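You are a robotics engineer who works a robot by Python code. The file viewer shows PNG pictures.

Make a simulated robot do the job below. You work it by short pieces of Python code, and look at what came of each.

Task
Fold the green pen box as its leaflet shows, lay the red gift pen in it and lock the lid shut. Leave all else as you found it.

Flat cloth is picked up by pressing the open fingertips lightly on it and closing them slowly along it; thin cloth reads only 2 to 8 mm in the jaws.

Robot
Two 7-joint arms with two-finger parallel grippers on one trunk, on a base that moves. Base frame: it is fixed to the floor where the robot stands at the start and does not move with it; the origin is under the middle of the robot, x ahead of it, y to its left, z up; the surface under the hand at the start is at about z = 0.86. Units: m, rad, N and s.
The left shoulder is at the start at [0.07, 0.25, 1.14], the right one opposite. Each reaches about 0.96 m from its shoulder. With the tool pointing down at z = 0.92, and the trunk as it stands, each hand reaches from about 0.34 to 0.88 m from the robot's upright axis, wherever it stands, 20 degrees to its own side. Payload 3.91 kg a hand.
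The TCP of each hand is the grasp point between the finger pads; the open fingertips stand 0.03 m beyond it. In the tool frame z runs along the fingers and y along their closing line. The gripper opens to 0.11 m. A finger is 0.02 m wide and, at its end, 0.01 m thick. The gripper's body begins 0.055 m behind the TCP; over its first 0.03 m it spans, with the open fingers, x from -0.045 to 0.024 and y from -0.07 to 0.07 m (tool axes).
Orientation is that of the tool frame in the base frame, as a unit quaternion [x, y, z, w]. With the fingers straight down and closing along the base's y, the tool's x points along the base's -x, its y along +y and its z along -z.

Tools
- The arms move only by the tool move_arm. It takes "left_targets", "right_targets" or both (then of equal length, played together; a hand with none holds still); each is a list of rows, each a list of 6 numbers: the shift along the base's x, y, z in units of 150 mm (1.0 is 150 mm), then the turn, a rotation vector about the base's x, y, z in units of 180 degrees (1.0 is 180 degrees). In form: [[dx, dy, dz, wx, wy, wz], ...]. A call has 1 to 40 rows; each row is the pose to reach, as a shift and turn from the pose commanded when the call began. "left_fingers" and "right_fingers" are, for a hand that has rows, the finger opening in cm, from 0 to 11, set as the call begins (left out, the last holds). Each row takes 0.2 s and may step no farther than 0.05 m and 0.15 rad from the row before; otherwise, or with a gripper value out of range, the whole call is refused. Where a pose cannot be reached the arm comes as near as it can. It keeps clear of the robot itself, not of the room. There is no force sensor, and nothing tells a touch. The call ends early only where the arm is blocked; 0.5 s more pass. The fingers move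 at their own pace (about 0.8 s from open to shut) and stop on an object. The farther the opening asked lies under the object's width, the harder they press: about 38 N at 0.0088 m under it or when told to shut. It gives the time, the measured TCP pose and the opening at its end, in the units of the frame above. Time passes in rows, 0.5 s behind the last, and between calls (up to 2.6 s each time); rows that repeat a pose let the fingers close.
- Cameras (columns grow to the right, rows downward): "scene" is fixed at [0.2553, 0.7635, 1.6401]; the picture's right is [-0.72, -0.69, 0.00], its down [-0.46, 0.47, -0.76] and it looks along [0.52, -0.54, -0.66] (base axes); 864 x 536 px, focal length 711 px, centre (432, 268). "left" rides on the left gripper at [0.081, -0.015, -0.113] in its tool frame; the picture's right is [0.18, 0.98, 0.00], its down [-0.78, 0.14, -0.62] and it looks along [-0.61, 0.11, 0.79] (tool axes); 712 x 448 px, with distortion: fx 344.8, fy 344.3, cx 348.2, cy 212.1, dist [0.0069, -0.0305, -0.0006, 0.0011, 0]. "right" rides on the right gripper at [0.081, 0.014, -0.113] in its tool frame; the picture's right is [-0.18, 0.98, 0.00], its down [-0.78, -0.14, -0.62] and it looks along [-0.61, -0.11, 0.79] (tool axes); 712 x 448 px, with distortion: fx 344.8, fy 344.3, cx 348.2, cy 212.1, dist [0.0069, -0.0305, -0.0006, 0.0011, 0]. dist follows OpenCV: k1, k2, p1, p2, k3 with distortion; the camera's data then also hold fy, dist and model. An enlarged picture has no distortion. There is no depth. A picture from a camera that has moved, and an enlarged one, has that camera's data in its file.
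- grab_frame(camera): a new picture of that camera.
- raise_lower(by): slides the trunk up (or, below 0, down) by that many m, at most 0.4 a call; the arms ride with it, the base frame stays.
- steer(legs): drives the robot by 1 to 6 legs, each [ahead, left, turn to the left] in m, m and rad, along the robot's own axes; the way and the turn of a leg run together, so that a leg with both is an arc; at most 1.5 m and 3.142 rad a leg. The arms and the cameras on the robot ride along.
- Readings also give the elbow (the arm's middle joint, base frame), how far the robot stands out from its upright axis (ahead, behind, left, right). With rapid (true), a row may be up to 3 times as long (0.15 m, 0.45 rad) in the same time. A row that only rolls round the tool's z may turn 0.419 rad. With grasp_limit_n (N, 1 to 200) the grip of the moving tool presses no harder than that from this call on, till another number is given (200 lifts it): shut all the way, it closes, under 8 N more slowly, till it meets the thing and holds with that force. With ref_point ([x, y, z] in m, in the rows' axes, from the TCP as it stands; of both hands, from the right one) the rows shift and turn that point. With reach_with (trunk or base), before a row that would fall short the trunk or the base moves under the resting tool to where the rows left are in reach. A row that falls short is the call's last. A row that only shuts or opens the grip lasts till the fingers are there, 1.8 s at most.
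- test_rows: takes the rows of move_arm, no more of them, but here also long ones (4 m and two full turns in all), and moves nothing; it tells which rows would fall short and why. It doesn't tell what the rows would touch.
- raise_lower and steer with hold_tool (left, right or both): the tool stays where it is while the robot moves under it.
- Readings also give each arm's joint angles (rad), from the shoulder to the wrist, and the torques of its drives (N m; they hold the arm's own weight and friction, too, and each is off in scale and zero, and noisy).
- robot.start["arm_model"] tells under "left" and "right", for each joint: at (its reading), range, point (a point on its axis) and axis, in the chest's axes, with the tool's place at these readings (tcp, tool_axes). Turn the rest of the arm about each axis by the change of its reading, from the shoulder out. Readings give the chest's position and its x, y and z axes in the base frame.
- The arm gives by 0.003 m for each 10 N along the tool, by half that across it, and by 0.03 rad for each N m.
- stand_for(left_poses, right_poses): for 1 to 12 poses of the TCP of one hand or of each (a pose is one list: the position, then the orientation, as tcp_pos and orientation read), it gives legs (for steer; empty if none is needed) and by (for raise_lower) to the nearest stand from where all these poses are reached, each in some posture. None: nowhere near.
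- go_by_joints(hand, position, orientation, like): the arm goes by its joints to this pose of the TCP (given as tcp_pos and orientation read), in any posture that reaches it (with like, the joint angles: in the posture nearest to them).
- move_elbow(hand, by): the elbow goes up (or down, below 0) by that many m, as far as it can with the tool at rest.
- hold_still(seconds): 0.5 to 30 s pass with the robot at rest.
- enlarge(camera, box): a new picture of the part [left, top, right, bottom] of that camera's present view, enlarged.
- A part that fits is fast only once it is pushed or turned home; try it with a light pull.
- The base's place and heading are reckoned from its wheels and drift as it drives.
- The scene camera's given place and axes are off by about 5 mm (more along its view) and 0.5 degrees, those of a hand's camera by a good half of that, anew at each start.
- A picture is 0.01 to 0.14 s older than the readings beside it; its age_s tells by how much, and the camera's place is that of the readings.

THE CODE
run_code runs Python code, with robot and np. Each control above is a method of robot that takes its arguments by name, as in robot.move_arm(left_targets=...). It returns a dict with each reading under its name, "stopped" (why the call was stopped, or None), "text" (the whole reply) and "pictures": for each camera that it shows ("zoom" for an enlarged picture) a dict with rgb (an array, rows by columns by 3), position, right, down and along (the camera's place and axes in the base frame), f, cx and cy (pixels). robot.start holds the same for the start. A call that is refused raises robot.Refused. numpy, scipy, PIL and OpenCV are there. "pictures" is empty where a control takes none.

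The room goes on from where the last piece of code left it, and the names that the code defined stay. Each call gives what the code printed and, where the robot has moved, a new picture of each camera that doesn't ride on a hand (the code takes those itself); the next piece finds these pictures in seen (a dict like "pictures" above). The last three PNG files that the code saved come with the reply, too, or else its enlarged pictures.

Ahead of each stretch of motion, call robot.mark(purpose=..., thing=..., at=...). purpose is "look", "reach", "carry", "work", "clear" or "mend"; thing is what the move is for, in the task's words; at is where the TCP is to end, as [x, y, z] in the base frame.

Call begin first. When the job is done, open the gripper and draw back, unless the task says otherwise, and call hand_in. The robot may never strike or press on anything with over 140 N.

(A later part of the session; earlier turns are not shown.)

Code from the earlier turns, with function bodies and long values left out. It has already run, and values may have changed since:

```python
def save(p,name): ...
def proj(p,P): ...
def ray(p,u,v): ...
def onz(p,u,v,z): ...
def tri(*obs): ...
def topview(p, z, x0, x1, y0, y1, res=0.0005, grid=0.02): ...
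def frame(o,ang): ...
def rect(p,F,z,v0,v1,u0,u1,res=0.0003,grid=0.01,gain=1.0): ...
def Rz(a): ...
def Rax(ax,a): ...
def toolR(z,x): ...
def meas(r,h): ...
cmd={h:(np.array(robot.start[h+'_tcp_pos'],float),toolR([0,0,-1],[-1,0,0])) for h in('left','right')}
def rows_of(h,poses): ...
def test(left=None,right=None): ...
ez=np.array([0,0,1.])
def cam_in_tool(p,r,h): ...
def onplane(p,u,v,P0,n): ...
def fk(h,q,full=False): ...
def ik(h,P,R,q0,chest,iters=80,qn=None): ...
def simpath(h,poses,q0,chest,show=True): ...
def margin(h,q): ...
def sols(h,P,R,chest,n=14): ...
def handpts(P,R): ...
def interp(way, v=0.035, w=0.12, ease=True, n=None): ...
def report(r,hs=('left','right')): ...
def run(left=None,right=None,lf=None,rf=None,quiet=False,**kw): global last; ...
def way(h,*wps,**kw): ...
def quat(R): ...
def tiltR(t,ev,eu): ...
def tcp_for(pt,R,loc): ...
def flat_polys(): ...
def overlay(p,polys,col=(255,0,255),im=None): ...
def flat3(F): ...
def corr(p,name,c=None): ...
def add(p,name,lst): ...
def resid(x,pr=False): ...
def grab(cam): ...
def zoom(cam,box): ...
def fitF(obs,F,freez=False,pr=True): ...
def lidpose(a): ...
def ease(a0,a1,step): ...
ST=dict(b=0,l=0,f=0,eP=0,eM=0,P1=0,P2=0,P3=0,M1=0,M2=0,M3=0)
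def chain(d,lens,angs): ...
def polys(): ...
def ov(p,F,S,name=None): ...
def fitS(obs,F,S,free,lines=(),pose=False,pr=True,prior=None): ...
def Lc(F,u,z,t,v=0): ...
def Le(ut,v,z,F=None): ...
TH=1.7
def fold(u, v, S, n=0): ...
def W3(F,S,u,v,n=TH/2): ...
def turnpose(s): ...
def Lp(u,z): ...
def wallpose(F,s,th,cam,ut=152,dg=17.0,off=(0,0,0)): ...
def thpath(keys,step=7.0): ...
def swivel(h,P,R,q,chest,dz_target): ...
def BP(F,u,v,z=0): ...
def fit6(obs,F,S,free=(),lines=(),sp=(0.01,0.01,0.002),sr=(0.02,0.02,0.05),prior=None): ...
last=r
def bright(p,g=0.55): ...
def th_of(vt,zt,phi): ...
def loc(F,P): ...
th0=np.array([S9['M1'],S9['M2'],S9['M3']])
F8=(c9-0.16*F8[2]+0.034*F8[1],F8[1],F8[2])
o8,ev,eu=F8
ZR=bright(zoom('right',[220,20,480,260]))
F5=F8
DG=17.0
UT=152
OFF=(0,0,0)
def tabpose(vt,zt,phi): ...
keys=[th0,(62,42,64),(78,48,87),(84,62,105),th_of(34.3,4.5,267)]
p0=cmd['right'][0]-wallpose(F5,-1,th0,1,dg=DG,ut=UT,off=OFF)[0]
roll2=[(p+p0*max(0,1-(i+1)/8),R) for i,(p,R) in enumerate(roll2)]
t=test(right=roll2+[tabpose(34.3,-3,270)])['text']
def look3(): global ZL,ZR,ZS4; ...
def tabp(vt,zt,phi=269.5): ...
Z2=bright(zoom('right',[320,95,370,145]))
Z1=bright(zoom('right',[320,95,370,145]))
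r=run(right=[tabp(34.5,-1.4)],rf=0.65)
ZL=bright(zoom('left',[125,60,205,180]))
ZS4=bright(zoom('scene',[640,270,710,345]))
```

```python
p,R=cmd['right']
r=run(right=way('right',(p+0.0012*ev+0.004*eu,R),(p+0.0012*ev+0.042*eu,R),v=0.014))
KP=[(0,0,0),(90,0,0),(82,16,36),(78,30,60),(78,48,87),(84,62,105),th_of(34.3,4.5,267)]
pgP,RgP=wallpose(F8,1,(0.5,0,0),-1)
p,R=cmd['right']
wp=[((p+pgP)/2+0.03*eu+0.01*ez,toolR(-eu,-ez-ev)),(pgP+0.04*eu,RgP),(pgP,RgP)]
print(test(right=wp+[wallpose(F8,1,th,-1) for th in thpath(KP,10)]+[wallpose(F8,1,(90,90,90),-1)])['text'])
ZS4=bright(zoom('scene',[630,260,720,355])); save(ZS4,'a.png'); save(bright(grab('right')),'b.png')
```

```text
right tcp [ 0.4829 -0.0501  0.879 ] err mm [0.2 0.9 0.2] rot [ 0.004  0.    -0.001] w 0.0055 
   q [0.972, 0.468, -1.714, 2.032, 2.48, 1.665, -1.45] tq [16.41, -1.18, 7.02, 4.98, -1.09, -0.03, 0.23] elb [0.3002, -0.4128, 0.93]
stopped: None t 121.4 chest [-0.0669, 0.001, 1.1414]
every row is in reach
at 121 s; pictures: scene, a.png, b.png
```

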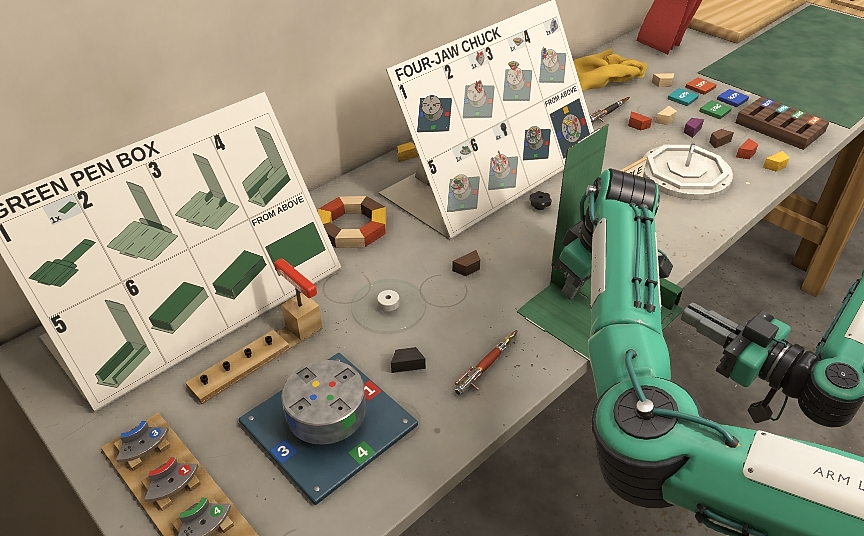

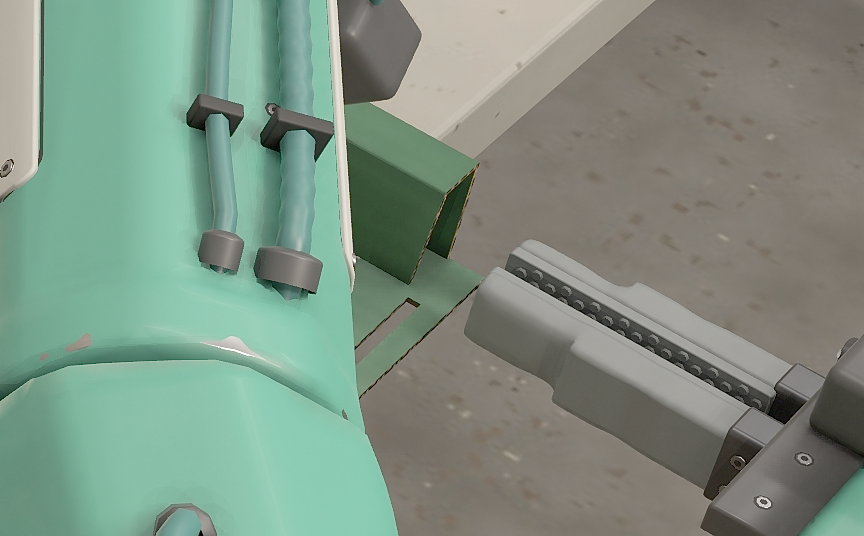

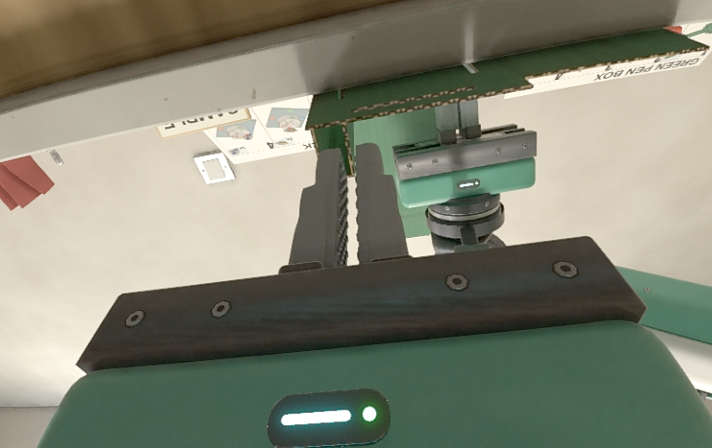

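```python
p,R=cmd['left']
robot.mark(purpose='clear',thing='left ear of the green pen box',at=[float(x) for x in p+0.05*ez])
r=run(left=[(p+0.003*ez,R)],lf=1.3,quiet=True)
r=run(left=way('left',(p+0.05*ez+0.012*eu,R),v=0.02),quiet=True)
Rpin=tiltR(8,ev,eu)
def Lq(u,v,z): return (tcp_for(BP(F8,u,v,z+TH/2),Rpin,[0.01,0,0.0295]),Rpin)
robot.mark(purpose='reach',thing='floor and left side wall of the green pen box',at=[float(x) for x in Lq(80,-53,-3)[0]])
pl=way('left',Lq(76,-5,54),Lq(80,-50,50),Lq(80,-53,30),n=14)
pr=way('right',*wp[:2],n=14)
r=run(left=pl,right=pr,lf=9.0,rf=2.4)
S=dict(ST,b=84,eP=88,eM=90,M1=90,M2=90,M3=90)
L3=grab('left'); ov(L3,F8,S,'a.png'); R3=grab('right'); ov(R3,F8,S,'b.png'); ZS3=zoom('scene',[490,110,760,380]); ov(ZS3,F8,S,'c.png');0
```

```text
left tcp [ 0.6311 -0.0744  0.9212] err mm [-0.4 -0.4 -0.6] rot [ 0.003 -0.005  0.001] w 0.0896 
   q [1.407, 0.007, -1.351, 1.079, 1.194, -1.606, 1.007] tq [30.28, -0.51, 7.38, 2.98, -0.41, 0.17, 0.21] elb [0.3958, 0.2331, 1.0795]
right tcp [0.4895 0.1027 0.8595] err mm [ 1.3  0.7 -1.5] rot [ 0.006 -0.001 -0.004] w 0.0233 
   q [1.009, 0.063, -1.77, 1.696, 2.569, 1.756, -2.995] tq [19.61, -6.17, 7.34, 5.08, -0.95, -0.24, 0.17] elb [0.3389, -0.2537, 0.9237]
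stopped: None t 126.7 chest [-0.0652, 0.0002, 1.1367]
at 127 s; pictures: scene, a.png, b.png, c.png
```

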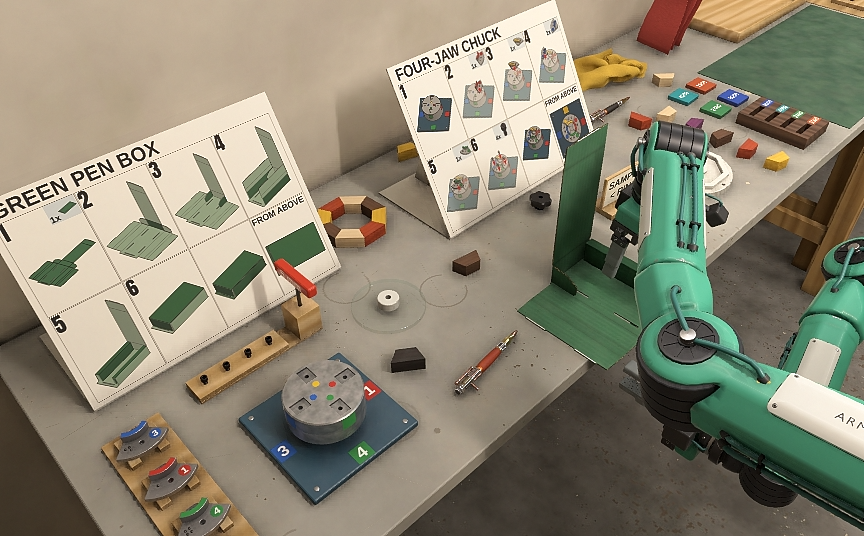

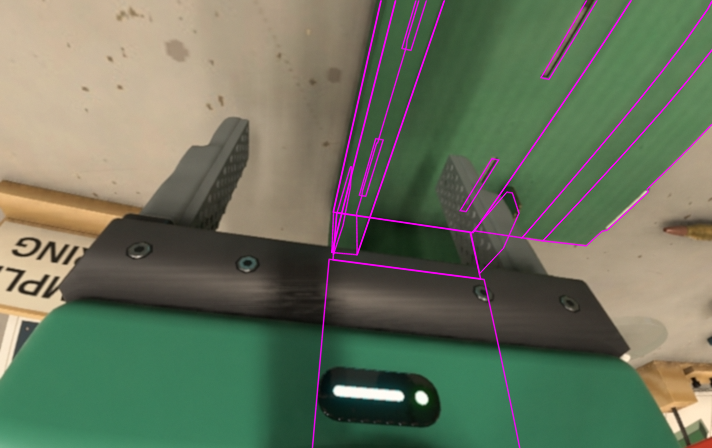

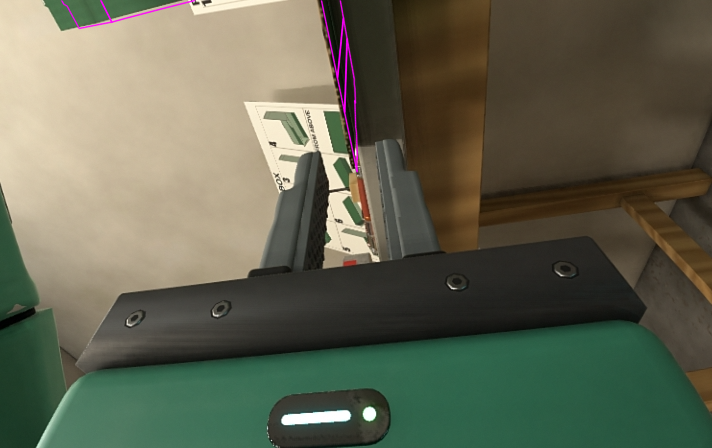

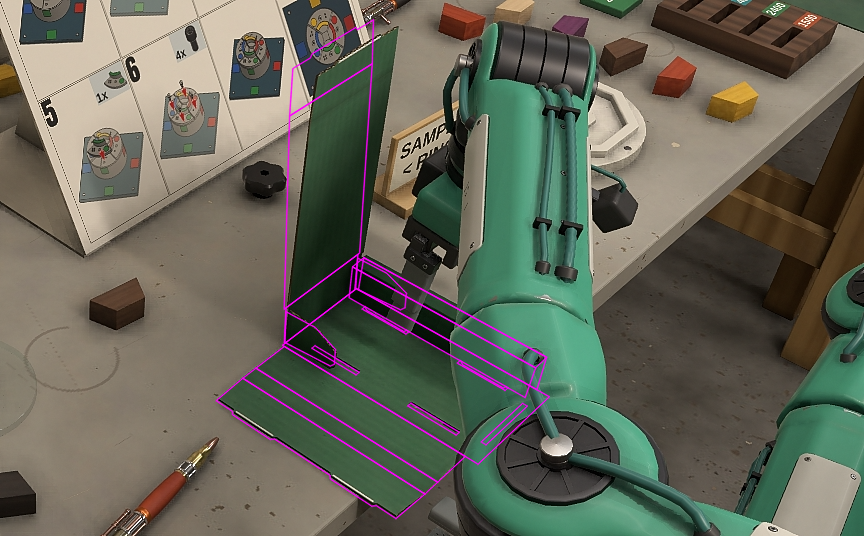

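```python
r=run(left=way('left',Lq(80,-53,4),v=0.014)+[Lq(80,-53,-1),Lq(80,-53,-3.5)])
S.update(b=90)
ZS4=zoom('scene',[505,250,665,375]); save(ZS4,'a.png'); ZL=zoom('left',[400,0,712,240]); save(ZL,'b.png'); ZR=bright(zoom('right',[280,40,420,220])); save(ZR,'c.png')
```

```text
left tcp [ 0.6319 -0.0723  0.892 ] err mm [0.4 1.7 3.7] rot [ 0.006 -0.005 -0.001] w 0.0896 
   q [1.367, 0.005, -1.367, 1.068, 1.162, -1.571, 1.002] tq [23.82, -1.18, 4.56, 2.32, 0.04, 0.12, 0.21] elb [0.3934, 0.2353, 1.0615]
stopped: None t 127.6 chest [-0.0659, 0.0001, 1.1379]
at 128 s; pictures: scene, a.png, b.png, c.png
```

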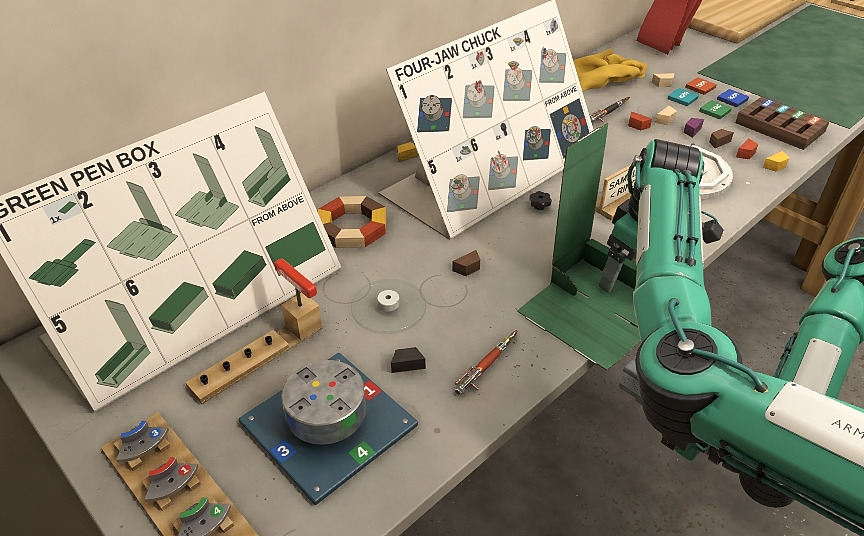

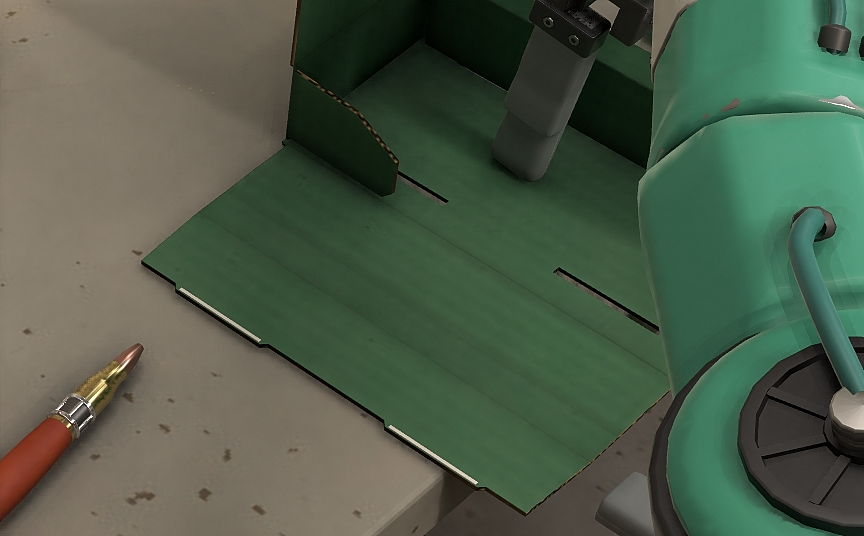

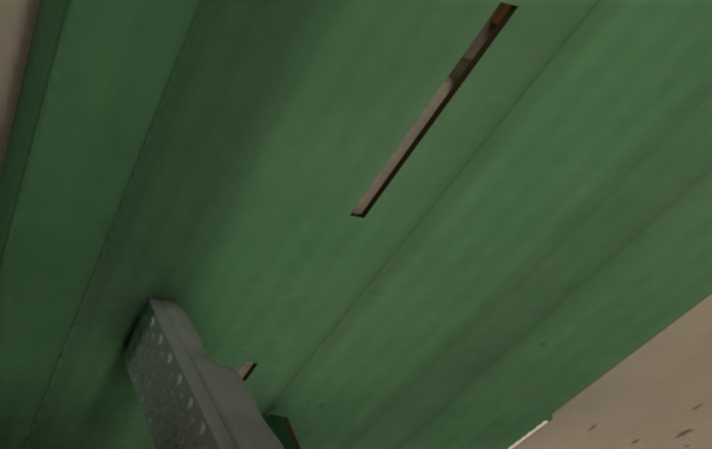

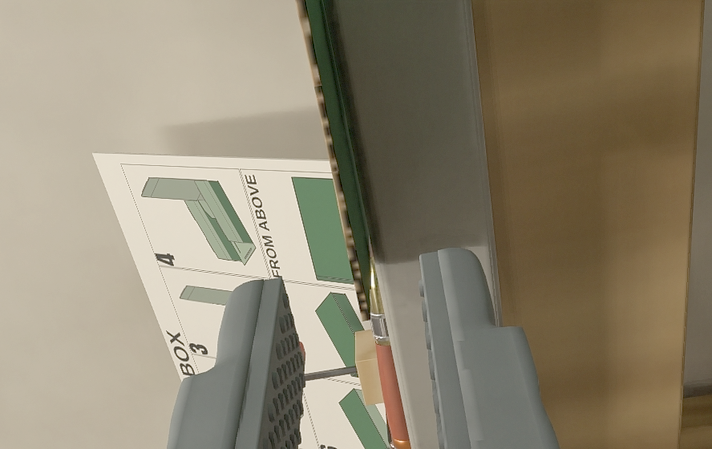

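```python
obs=[(ZS4,(141,261),(3.5,136.8)),(ZS4,(526,512),(171,136.8)),(ZS4,(559,267),(111.5,32)),(ZS4,(449,201),(62.7,32)),(ZS4,(283,142),(0,50.2)),
(ZL,(351,215),(111.5,32)),(ZL,(363,218),(111.5,36.2)),(ZL,(501,2),(155.3,32)),(ZL,(518,7),(155.3,36.2)),(ZL,(248,362),(62.7,32)),(ZL,(257,364),(62.7,36.2)),(ZR,(362,318),(171,136.8)),(ZS4,(396,191),(-6.5,98,0)),(ZS4,(398,162),(-21.5,98,0))]
F9,S9=fit6(obs,F8,S,['P1','eP'],prior={'P1':2}); print(F9)
a9=np.degrees(np.arctan2(F9[2][0],F9[2][1])); c9=BP(F9,160,50)
F10=frame([0,0,0],a9); F10=(c9-0.16*F10[2]-0.05*F10[1],F10[1],F10[2]); print(F10,a9); o8,ev,eu=F10
UT=153; DG=17
pgP,RgP=wallpose(F10,1,(S9['P1'],0,0),-1,ut=UT,dg=DG)
tipx=(pgP+0.03*RgP[:,2]); print('tip',tipx,'edge',0.5605+0.038*tipx[1])
up=[wallpose(F10,1,(a,0,0),-1,ut=UT,dg=DG) for a in ease(S9['P1'],89,7)]
print(test(right=[(pgP,RgP)]+up)['text'])
```

```text
d mm [-2.  -1.6 -0.1] rot deg [ 0.46 -0.17 -0.06] {'P1': (1.1, 1.2), 'eP': (88.7, 1.9)} 
res [ 0.6 -0.4  1.5  0.7  1.   0.8  0.7  0.5  0.7  0.5 -0.9  0.2  0.8  0.3 -0.6  0.4  0.6  0.5 -1.9  0.7  0.   0.8  0.5  2.3  0.6  1.5  1.4  1.2]
(array([ 0.7049, -0.0242,  0.8602]), array([0.0238, 0.9997, 0.0081]), array([-0.9997,  0.0238, -0.0028]))
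(array([ 0.7049, -0.0242,  0.8602]), array([0.0238, 0.9997, 0.    ]), array([-0.9997,  0.0238,  0.    ])) -88.63524856637503
tip [0.5553 0.099  0.8615] edge 0.5642633981877729
every row is in reach
at 128 s; pictures: scene
```

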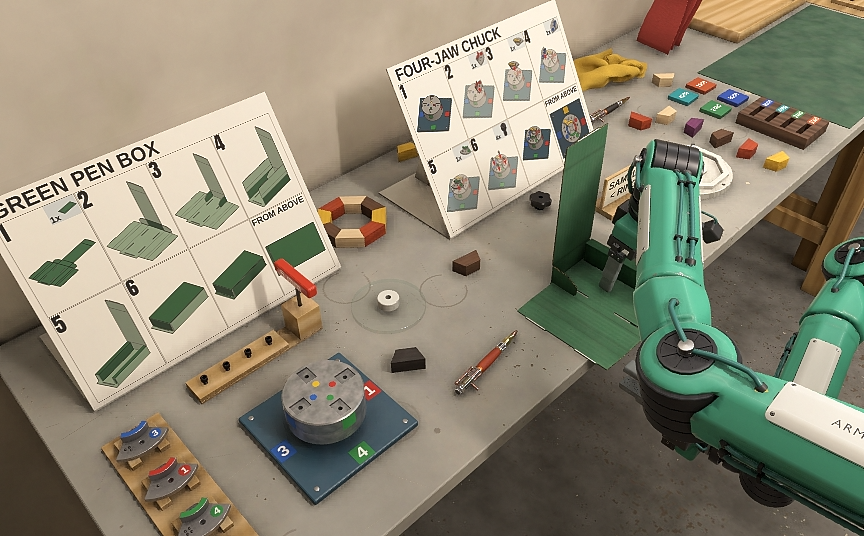

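```python
F10=(F10[0]+np.array([0,0,0.0003]),ev,eu)
pgP,RgP=wallpose(F10,1,(1.1,0,0),-1,ut=UT,dg=DG)
up=[wallpose(F10,1,(a,0,0),-1,ut=UT,dg=DG) for a in ease(1.1,89,7)]
robot.mark(purpose='reach',thing='left side wall of the green pen box',at=[float(x) for x in pgP])
r=run(right=way('right',(pgP,RgP),v=0.016))
r=run(right=[(pgP,RgP)],rf=0,quiet=True)
robot.mark(purpose='work',thing='left side wall of the green pen box',at=[float(x) for x in up[-1][0]])
t=test(right=up)['text']; print(t)
if 'every row' in t:
    r=run(right=up); report(r,['left'])
    S.update(P1=89)
    ZS4=zoom('scene',[505,230,665,375]); ov(ZS4,F10,S,'a.png'); L3=grab('left'); ov(L3,F10,S,'b.png'); R3=bright(grab('right')); ov(R3,F10,S,'c.png')
```

```text
right tcp [0.5257 0.0998 0.8618] err mm [ 0.4  0.  -0. ] rot [ 0.001  0.004 -0.   ] w 0.0233 
   q [1.031, 0.072, -1.744, 1.623, 2.602, 1.669, -2.965] tq [20.7, -4.58, 7.77, 4.72, -0.99, -0.2, 0.25] elb [0.3427, -0.262, 0.9318]
stopped: None t 128.6 chest [-0.0647, 0.001, 1.1404]
every row is in reach
right tcp [0.523  0.032  0.9305] err mm [-0.7  0.5  0.5] rot [ 0.005 -0.     0.003] w 0.0007 
   q [0.764, 0.23, -1.318, 1.89, 2.41, 1.484, -1.82] tq [16.73, -0.95, 6.34, 7.24, -0.87, 0.57, 0.27] elb [0.2775, -0.3224, 0.8591]
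stopped: None t 132.9 chest [-0.0655, 0.0002, 1.1404]
left tcp [ 0.6303 -0.0735  0.8934] err mm [-1.2  0.5  5.1] rot [ 0.008 -0.007 -0.003] w 0.089 
   q [1.365, 0.002, -1.37, 1.061, 1.161, -1.569, 0.998] tq [25.13, -0.35, 4.6, 2.01, -0.1, -0.24, 0.25] elb [0.3933, 0.2294, 1.0591]
stopped: None t 132.9 chest [-0.0655, 0.0002, 1.1404]
at 133 s; pictures: scene, a.png, b.png, c.png
```

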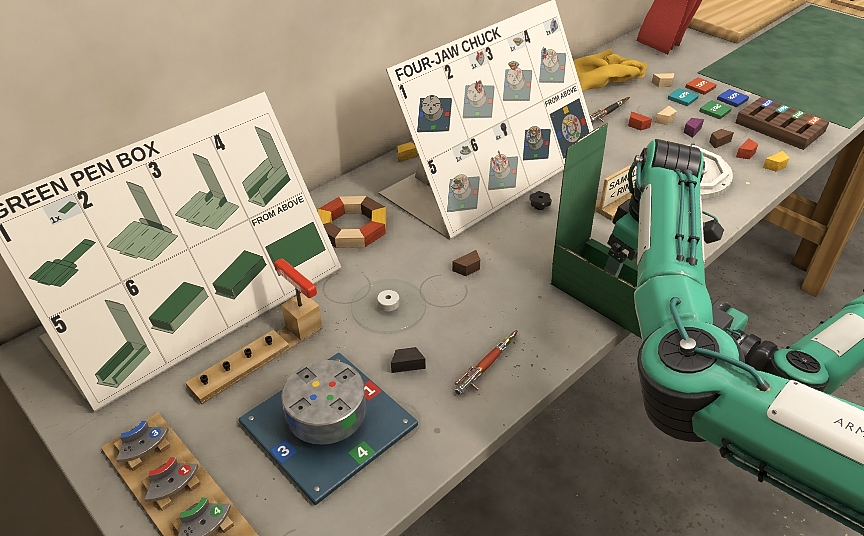

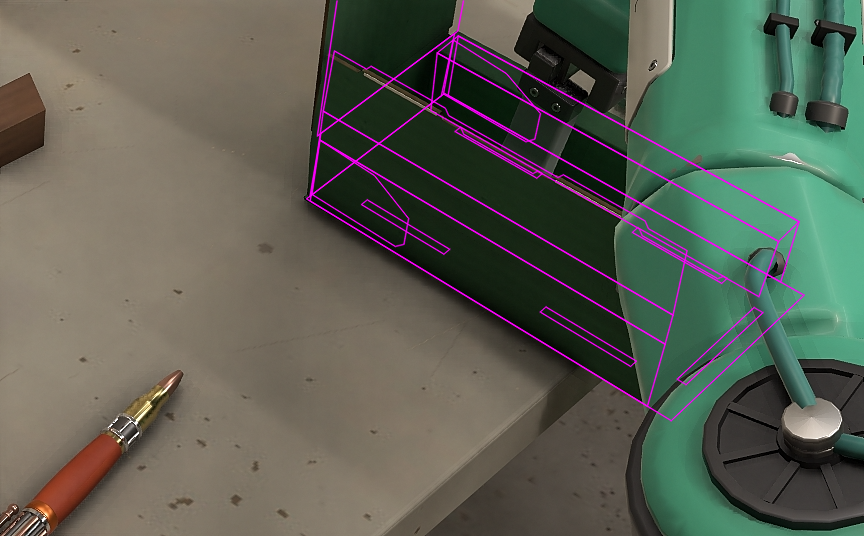

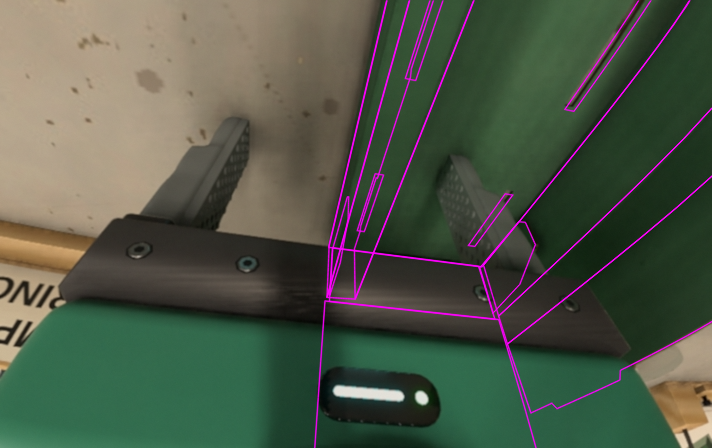

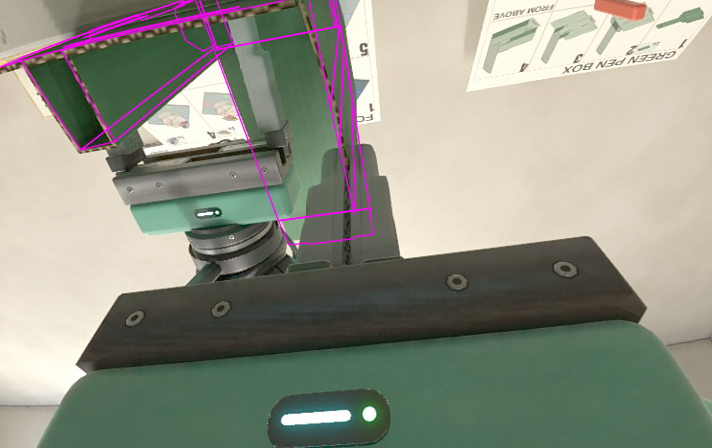

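```python
KP=[(89,0,0),(79,14,34),(76,26,56),(78,47,87),(84,62,105),th_of(34.3,4.5,267)]
ths=thpath(KP,6.7); k=next(i for i,t in enumerate(ths) if t.sum()>=186)
roll=[wallpose(F10,1,th,-1,ut=UT,dg=DG) for th in ths]
def tabposeP(vt,zt,phi=269.5):
    p,R=wallpose(F10,1,th_of(vt,max(zt,-1.5),phi),-1,dg=DG,ut=UT); return (p+ez*min(0,zt+1.5)/1000,R)
t=test(right=roll+[tabposeP(34.3,-7)])['text']; print(t)
robot.mark(purpose='work',thing='left side wall of the green pen box',at=[float(x) for x in tabposeP(34.3,-1)[0]])
if 'every row' in t:
    r=run(right=roll[:k+1]); report(r,['left'])
    S.update(P1=ths[k][0],P2=ths[k][1],P3=ths[k][2]); print(S)
    ZR=bright(zoom('right',[240,20,480,260])); save(ZR,'a.png'); ov(ZR,F10,S,'b.png'); ZS4=zoom('scene',[530,230,660,360]); ov(ZS4,F10,S,'c.png')
```

```text
right hand would fall short: row 34 (row 34: joint 5, 7 at its end (1 is at the shoulder); short by 0.001 m and 1.239 rad; another posture of the arm reaches the last pose; with reach_with the robot looks for a place from which the rows are in reach)
at 133 s; pictures: scene
```

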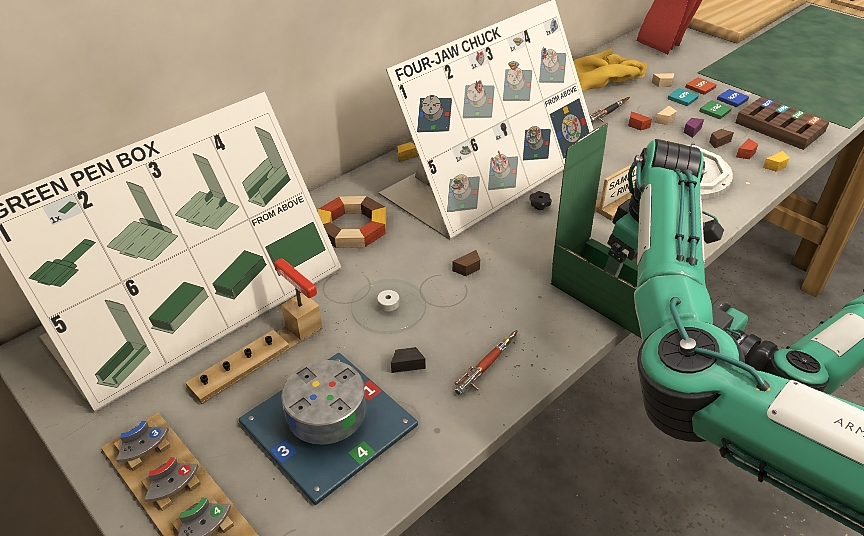

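```python
t=test(right=roll[:k+1])['text']; print(t,len(roll),k)
if 'every row' in t:
    r=run(right=roll[:k+1]); report(r,['left'])
    S.update(P1=ths[k][0],P2=ths[k][1],P3=ths[k][2]); print(S)
    ZR=bright(zoom('right',[240,20,480,260])); save(ZR,'a.png'); ov(ZR,F10,S,'b.png'); ZS4=zoom('scene',[530,230,660,360]); ov(ZS4,F10,S,'c.png')
    print(test(right=roll[k+1:]+[tabposeP(34.3,-7)])['text'])
```

```text
every row is in reach 33 17
right tcp [0.5244 0.0156 0.9094] err mm [1.1 0.9 1.1] rot [ 0.004 -0.005 -0.004] w 0.0007 
   q [0.401, 0.127, -0.965, 1.888, 2.192, 1.164, -0.314] tq [11.48, -5.46, 2.04, 7.23, -0.31, -0.26, 0.22] elb [0.1637, -0.2841, 0.7739]
stopped: None t 136.9 chest [-0.0656, 0.0002, 1.14]
left tcp [ 0.6317 -0.0739  0.8922] err mm [0.2 0.1 3.9] rot [ 0.01  -0.005 -0.001] w 0.0895 
   q [1.365, 0.002, -1.37, 1.061, 1.161, -1.571, 0.998] tq [24.78, -0.68, 5.17, 2.34, -0.08, 0.18, 0.28] elb [0.3914, 0.2296, 1.0636]
stopped: None t 136.9 chest [-0.0656, 0.0002, 1.14]
{'b': 90, 'l': 0, 'f': 0, 'eP': 88, 'eM': 90, 'P1': np.float64(77.10618378911062), 'P2': np.float64(37.61492978566149), 'P3': np.float64(73.14584873121458), 'M1': 90, 'M2': 90, 'M3': 90}
every row is in reach
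at 137 s; pictures: scene, a.png, b.png, c.png
```

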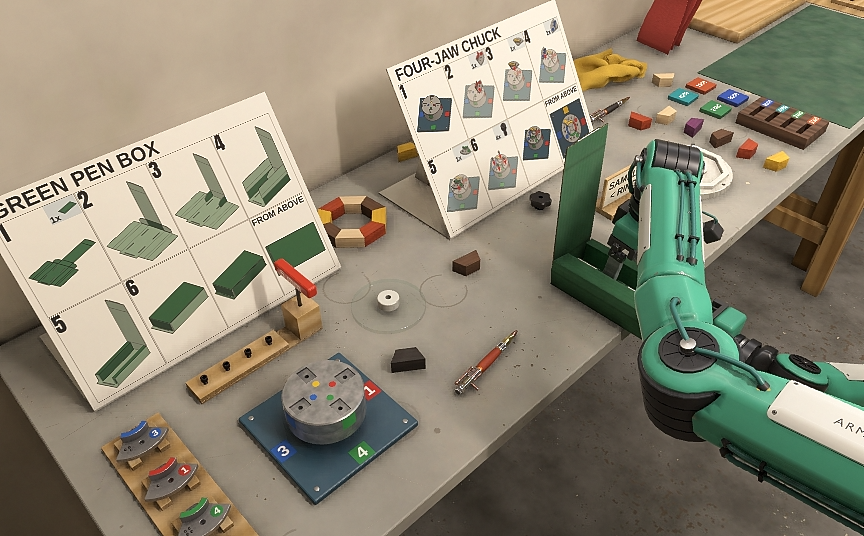

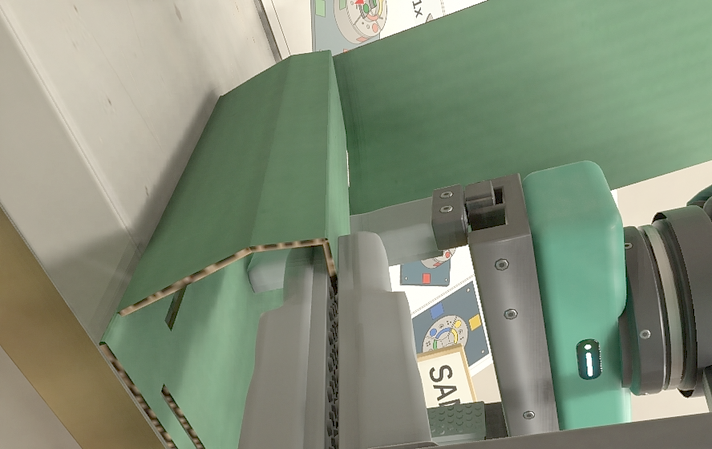

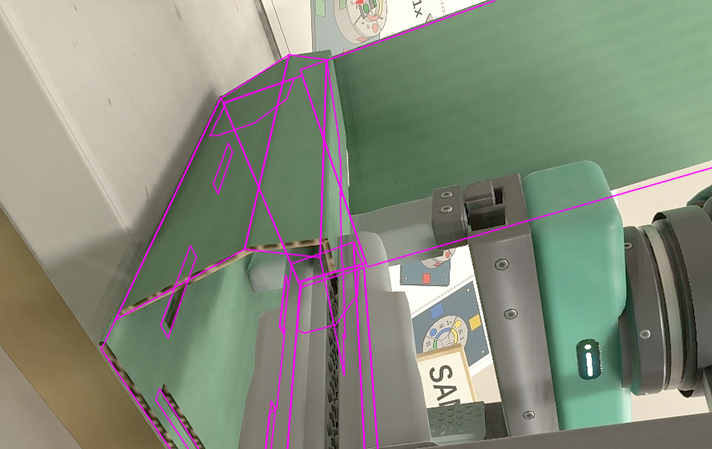

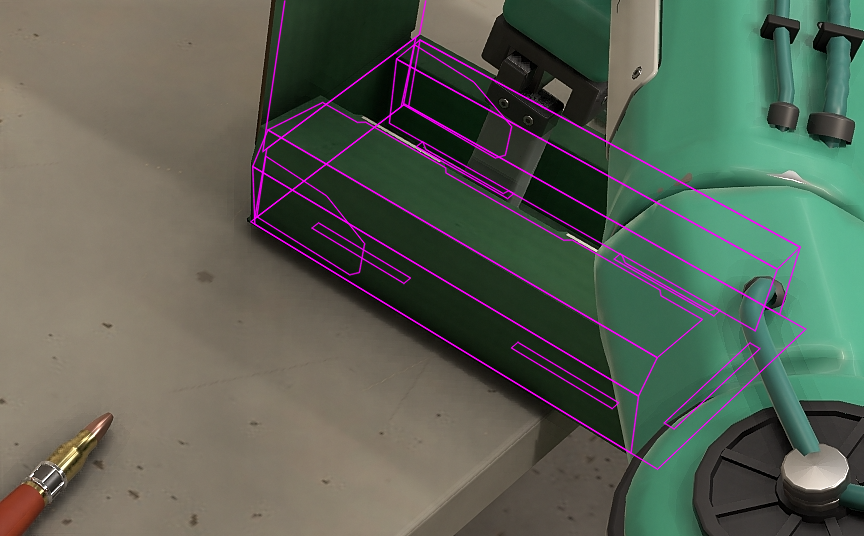

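```python
ZL=bright(zoom('left',[440,130,640,280]),0.45); ov(ZL,F10,S,'c.png')
r=run(right=roll[k+1:]); report(r,['left'])
S.update(P1=ths[-1][0],P2=ths[-1][1],P3=ths[-1][2])
ZL=bright(zoom('left',[500,0,712,160])); save(ZL,'a.png')
R3=grab('right'); uv=proj(R3,W3(F10,S,40,34)); print(uv)
ZR=bright(zoom('right',[uv[0]-70,uv[1]-70,uv[0]+70,uv[1]+90])); save(ZR,'b.png')
```

```text
right tcp [0.5236 0.0164 0.8848] err mm [0.3 1.  0. ] rot [ 0.001 -0.001  0.004] w 0.0007 
   q [0.157, -0.061, -0.717, 1.847, 2.04, 0.855, 0.934] tq [8.91, -6.68, 0.7, 8.65, -0.4, -0.43, 0.3] elb [0.0755, -0.2115, 0.7478]
stopped: None t 140.3 chest [-0.0659, 0.0003, 1.14]
left tcp [ 0.6317 -0.0738  0.8922] err mm [0.2 0.2 3.9] rot [ 0.01  -0.007 -0.001] w 0.0895 
   q [1.365, 0.002, -1.37, 1.059, 1.161, -1.571, 0.997] tq [24.72, -0.64, 5.26, 2.38, -0.05, 0.11, 0.24] elb [0.3914, 0.2296, 1.0636]
stopped: None t 140.3 chest [-0.0659, 0.0003, 1.14]
[358.9231 117.6202]
at 140 s; pictures: scene, c.png, a.png, b.png
```

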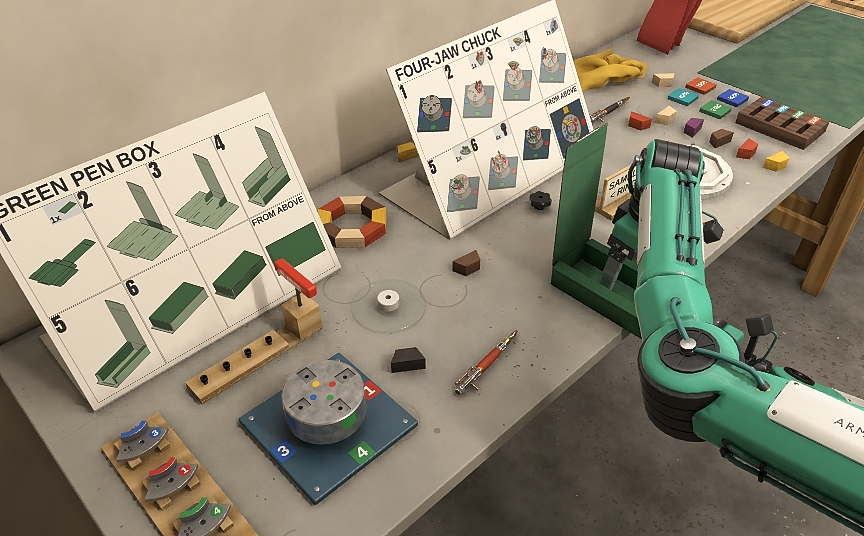

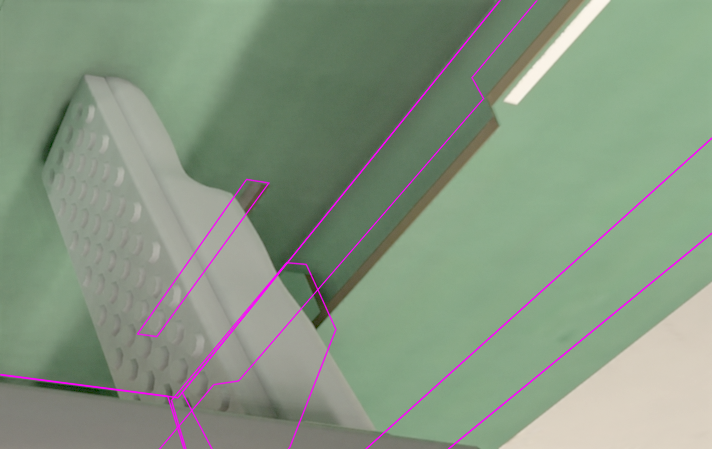

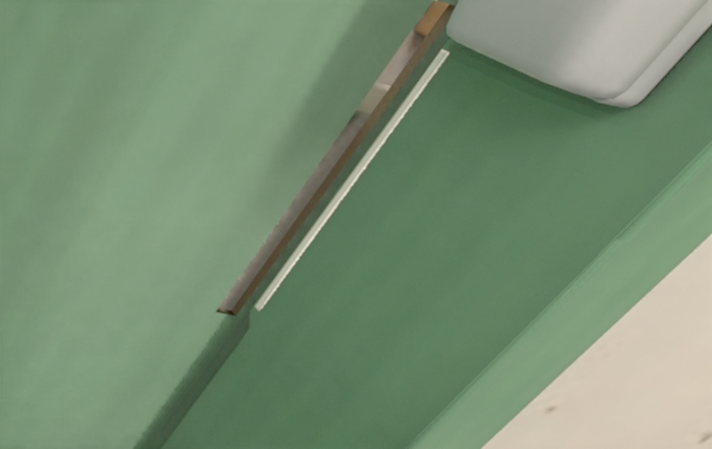

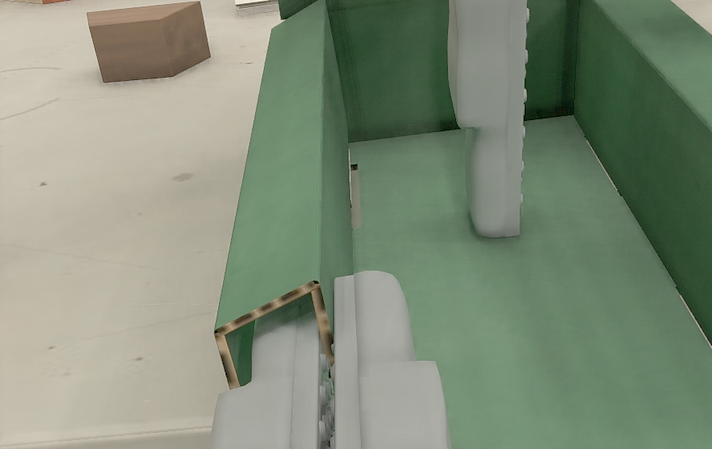

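```python
obsL=[(ZL,(217,312),(111.5,32)),(ZL,(237,316),(111.5,36.2)),(ZL,(436,1),(155.3,32)),(ZR,(358,163),(19,32)),(ZR,(361,228),(62.7,32))]
F6,_=fit6(obsL,F10,S)
for vv in(32,33,34,35): print(vv,[loc(F6,onplane(ZL,*uv,BP(F6,0,vv),F6[1])).round(1) for uv in[(443,50),(256,308),(249,309)]])
for zz in(2,4,6): print(zz,[loc(F6,onplane(ZR,*uv,BP(F6,0,0,zz),ez)).round(1) for uv in[(350,155),(352,215),(354,262)]])
print(loc(F6,meas(last,'right')[0]))
```

```text
d mm [0.6 1.7 1.4] rot deg [ 0.13 -0.26  0.62] {} 
res [ 0.2  0.1  1.2  0.2 -0.6  0.1  0.1  0.6  0.9  0.1]
32 [array([151.6,  32. ,   7.8]), array([116.2,  32. ,   7.8]), array([115.4,  32. ,   6.7])]
33 [array([151.5,  33. ,   6.5]), array([115.7,  33. ,   6.6]), array([114.9,  33. ,   5.4])]
34 [array([151.3,  34. ,   5.2]), array([115.2,  34. ,   5.3]), array([114.3,  34. ,   4.1])]
35 [array([151.2,  35. ,   4. ]), array([114.7,  35. ,   4.1]), array([113.8,  35. ,   2.8])]
2 [array([13.7, 34.2,  2. ]), array([56.8, 34.6,  2.2]), array([83.9, 34.8,  2.3])]
4 [array([19.2, 34.1,  4. ]), array([61.5, 34.5,  4.2]), array([88.1, 34.7,  4.3])]
6 [array([24.7, 34. ,  6. ]), array([66.1, 34.4,  6.2]), array([92.2, 34.6,  6.3])]
[182.3701  36.5929  23.6403]
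at 140 s; pictures: none, as the robot has not moved
```

```python
r=run(right=[tabposeP(33.5,4.0,268.5),tabposeP(33.1,2.6),tabposeP(33.1,0.6),tabposeP(33.1,-1.6)])
def look2():
    global ZL,ZR
    ZL=bright(zoom('left',[520,0,680,130])); save(ZL,'a.png')
    ZR=bright(zoom('right',[320,80,400,160])); save(ZR,'b.png')
look2()
```

```text
right tcp [0.5234 0.0139 0.8797] err mm [0.1 0.5 1. ] rot [-0.003 -0.001  0.001] w 0.0007 
   q [0.154, -0.054, -0.717, 1.84, 2.03, 0.852, 0.991] tq [8.75, -8.22, 1.08, 7.4, -0.53, -0.49, 0.31] elb [0.0761, -0.2153, 0.7494]
stopped: None t 141.5 chest [-0.0663, 0.001, 1.1394]
at 142 s; pictures: scene, a.png, b.png
```

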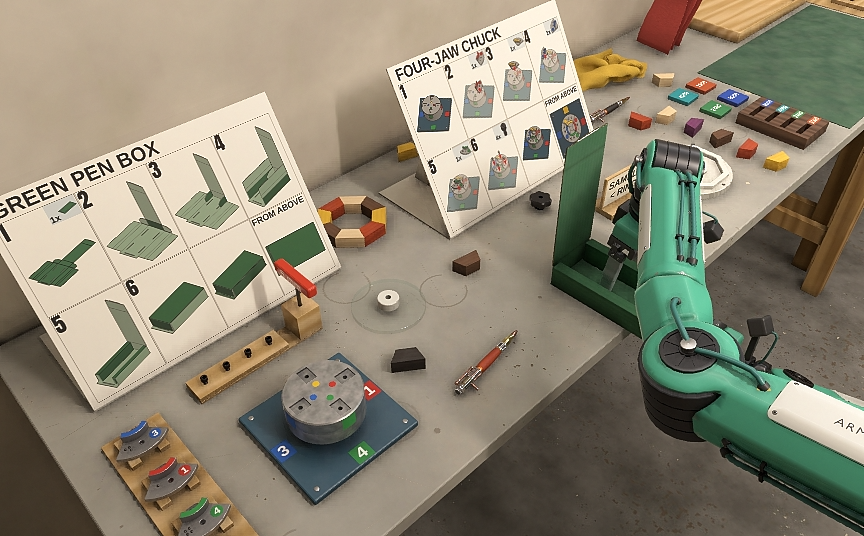

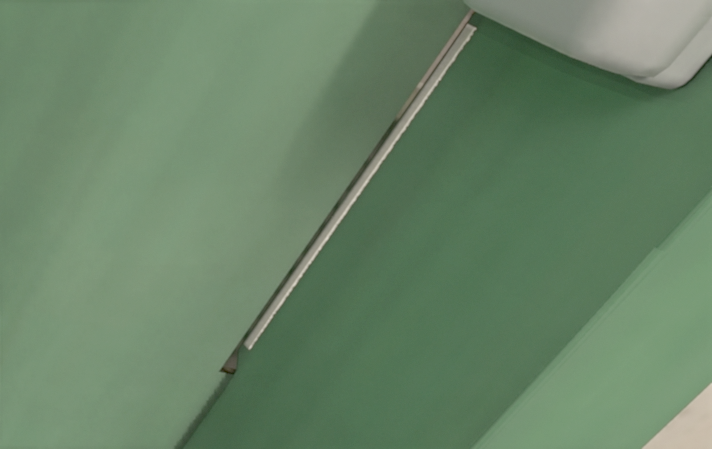

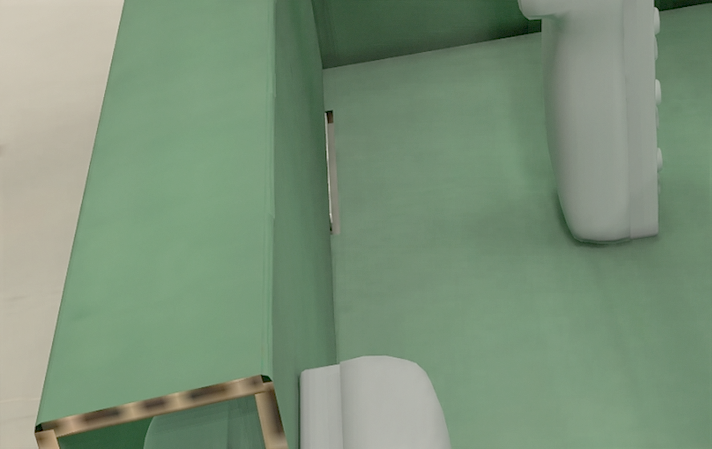

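```python
r=run(right=[tabposeP(33.1,-4),tabposeP(33.1,-6.5),tabposeP(33.1,-8)]); report(r,['left'])
ZLx=bright(zoom('left',[520,0,680,130])); save(ZLx,'c.png')
r=run(right=[tabposeP(33.1,-4),tabposeP(33.1,-1.2),tabposeP(33.1,1.0)])
look2()
```

```text
right tcp [0.5243 0.0139 0.8796] err mm [1.  0.5 7.3] rot [ 0.002 -0.009 -0.   ] w 0.0007 
   q [0.15, -0.054, -0.716, 1.833, 2.014, 0.841, 1.012] tq [1.42, -5.04, 0.27, 1.85, 0.71, 0.73, 0.38] elb [0.0758, -0.214, 0.7481]
stopped: None t 142.3 chest [-0.0673, 0.0, 1.1393]
left tcp [ 0.6315 -0.074   0.8927] err mm [-0.  -0.   4.4] rot [ 0.008 -0.009 -0.005] w 0.0894 
   q [1.365, 0.002, -1.37, 1.058, 1.161, -1.569, 0.995] tq [24.66, -0.87, 4.76, 2.06, 0.1, -0.16, 0.26] elb [0.3914, 0.2296, 1.0636]
stopped: None t 142.3 chest [-0.0673, 0.0, 1.1393]
right tcp [0.5235 0.0136 0.8797] err mm [ 0.2  0.2 -1.6] rot [ 0.002  0.001 -0.003] w 0.0007 
   q [0.152, -0.058, -0.716, 1.841, 2.033, 0.852, 0.988] tq [13.08, -9.52, 0.61, 10.95, -1.27, -0.85, 0.25] elb [0.0736, -0.2137, 0.7469]
stopped: None t 143.3 chest [-0.0665, 0.001, 1.1382]
at 143 s; pictures: scene, c.png, a.png, b.png
```

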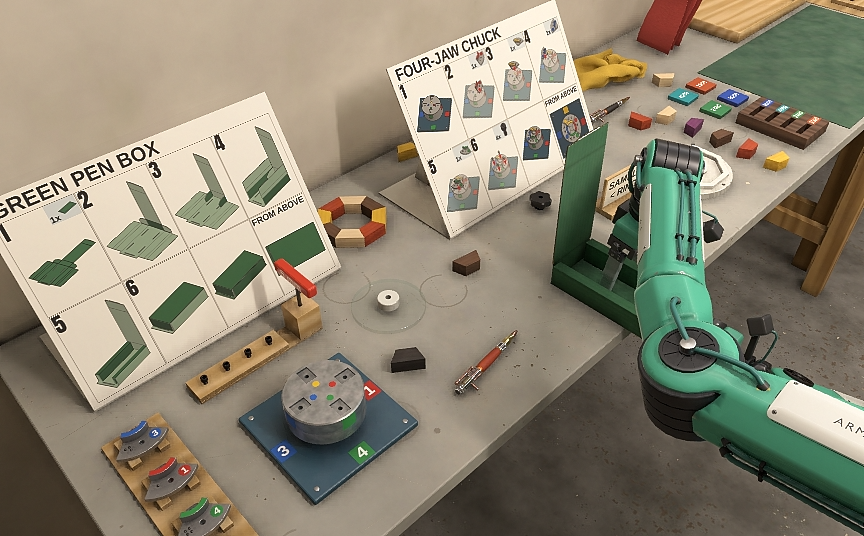

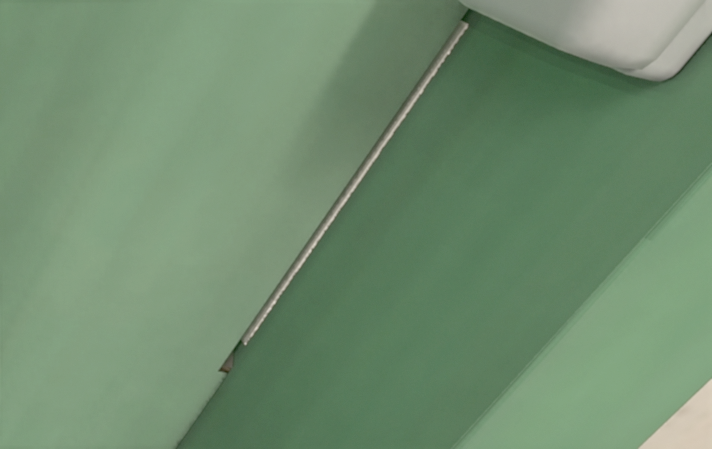

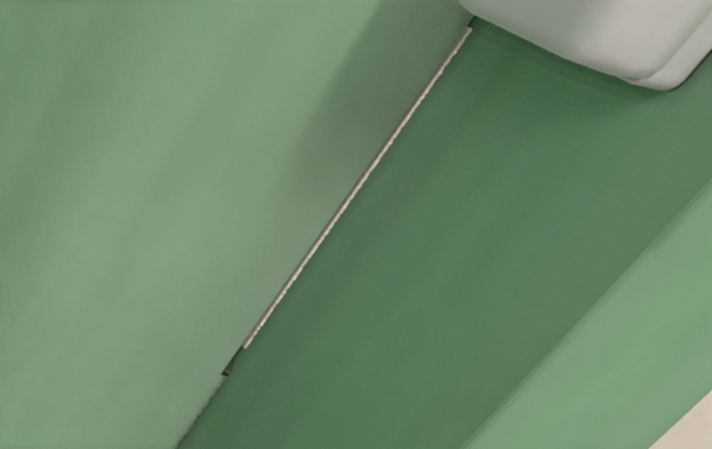

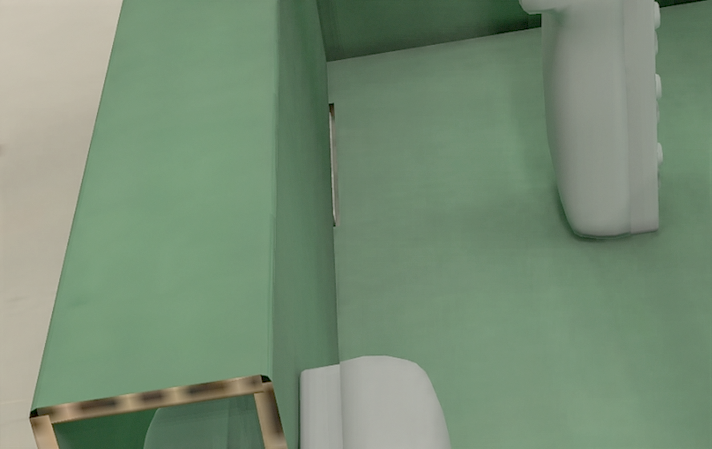

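```python
robot.mark(purpose='clear',thing='left side wall of the green pen box',at=[float(x) for x in tabposeP(33.1,-1)[0]+0.05*eu])
r=run(right=[tabposeP(33.0,-1.2)],rf=0.6)
look2()
```

```text
right tcp [0.5234 0.0131 0.8795] err mm [ 0.1 -0.2  0.4] rot [ 0.     0.003 -0.002] w 0.0052 
   q [0.15, -0.058, -0.714, 1.843, 2.037, 0.852, 0.986] tq [9.97, -8.69, 0.79, 9.19, -0.62, -0.78, 0.33] elb [0.0736, -0.2137, 0.7469]
stopped: None t 144.2 chest [-0.0667, 0.0009, 1.1383]
at 144 s; pictures: scene, a.png, b.png
```

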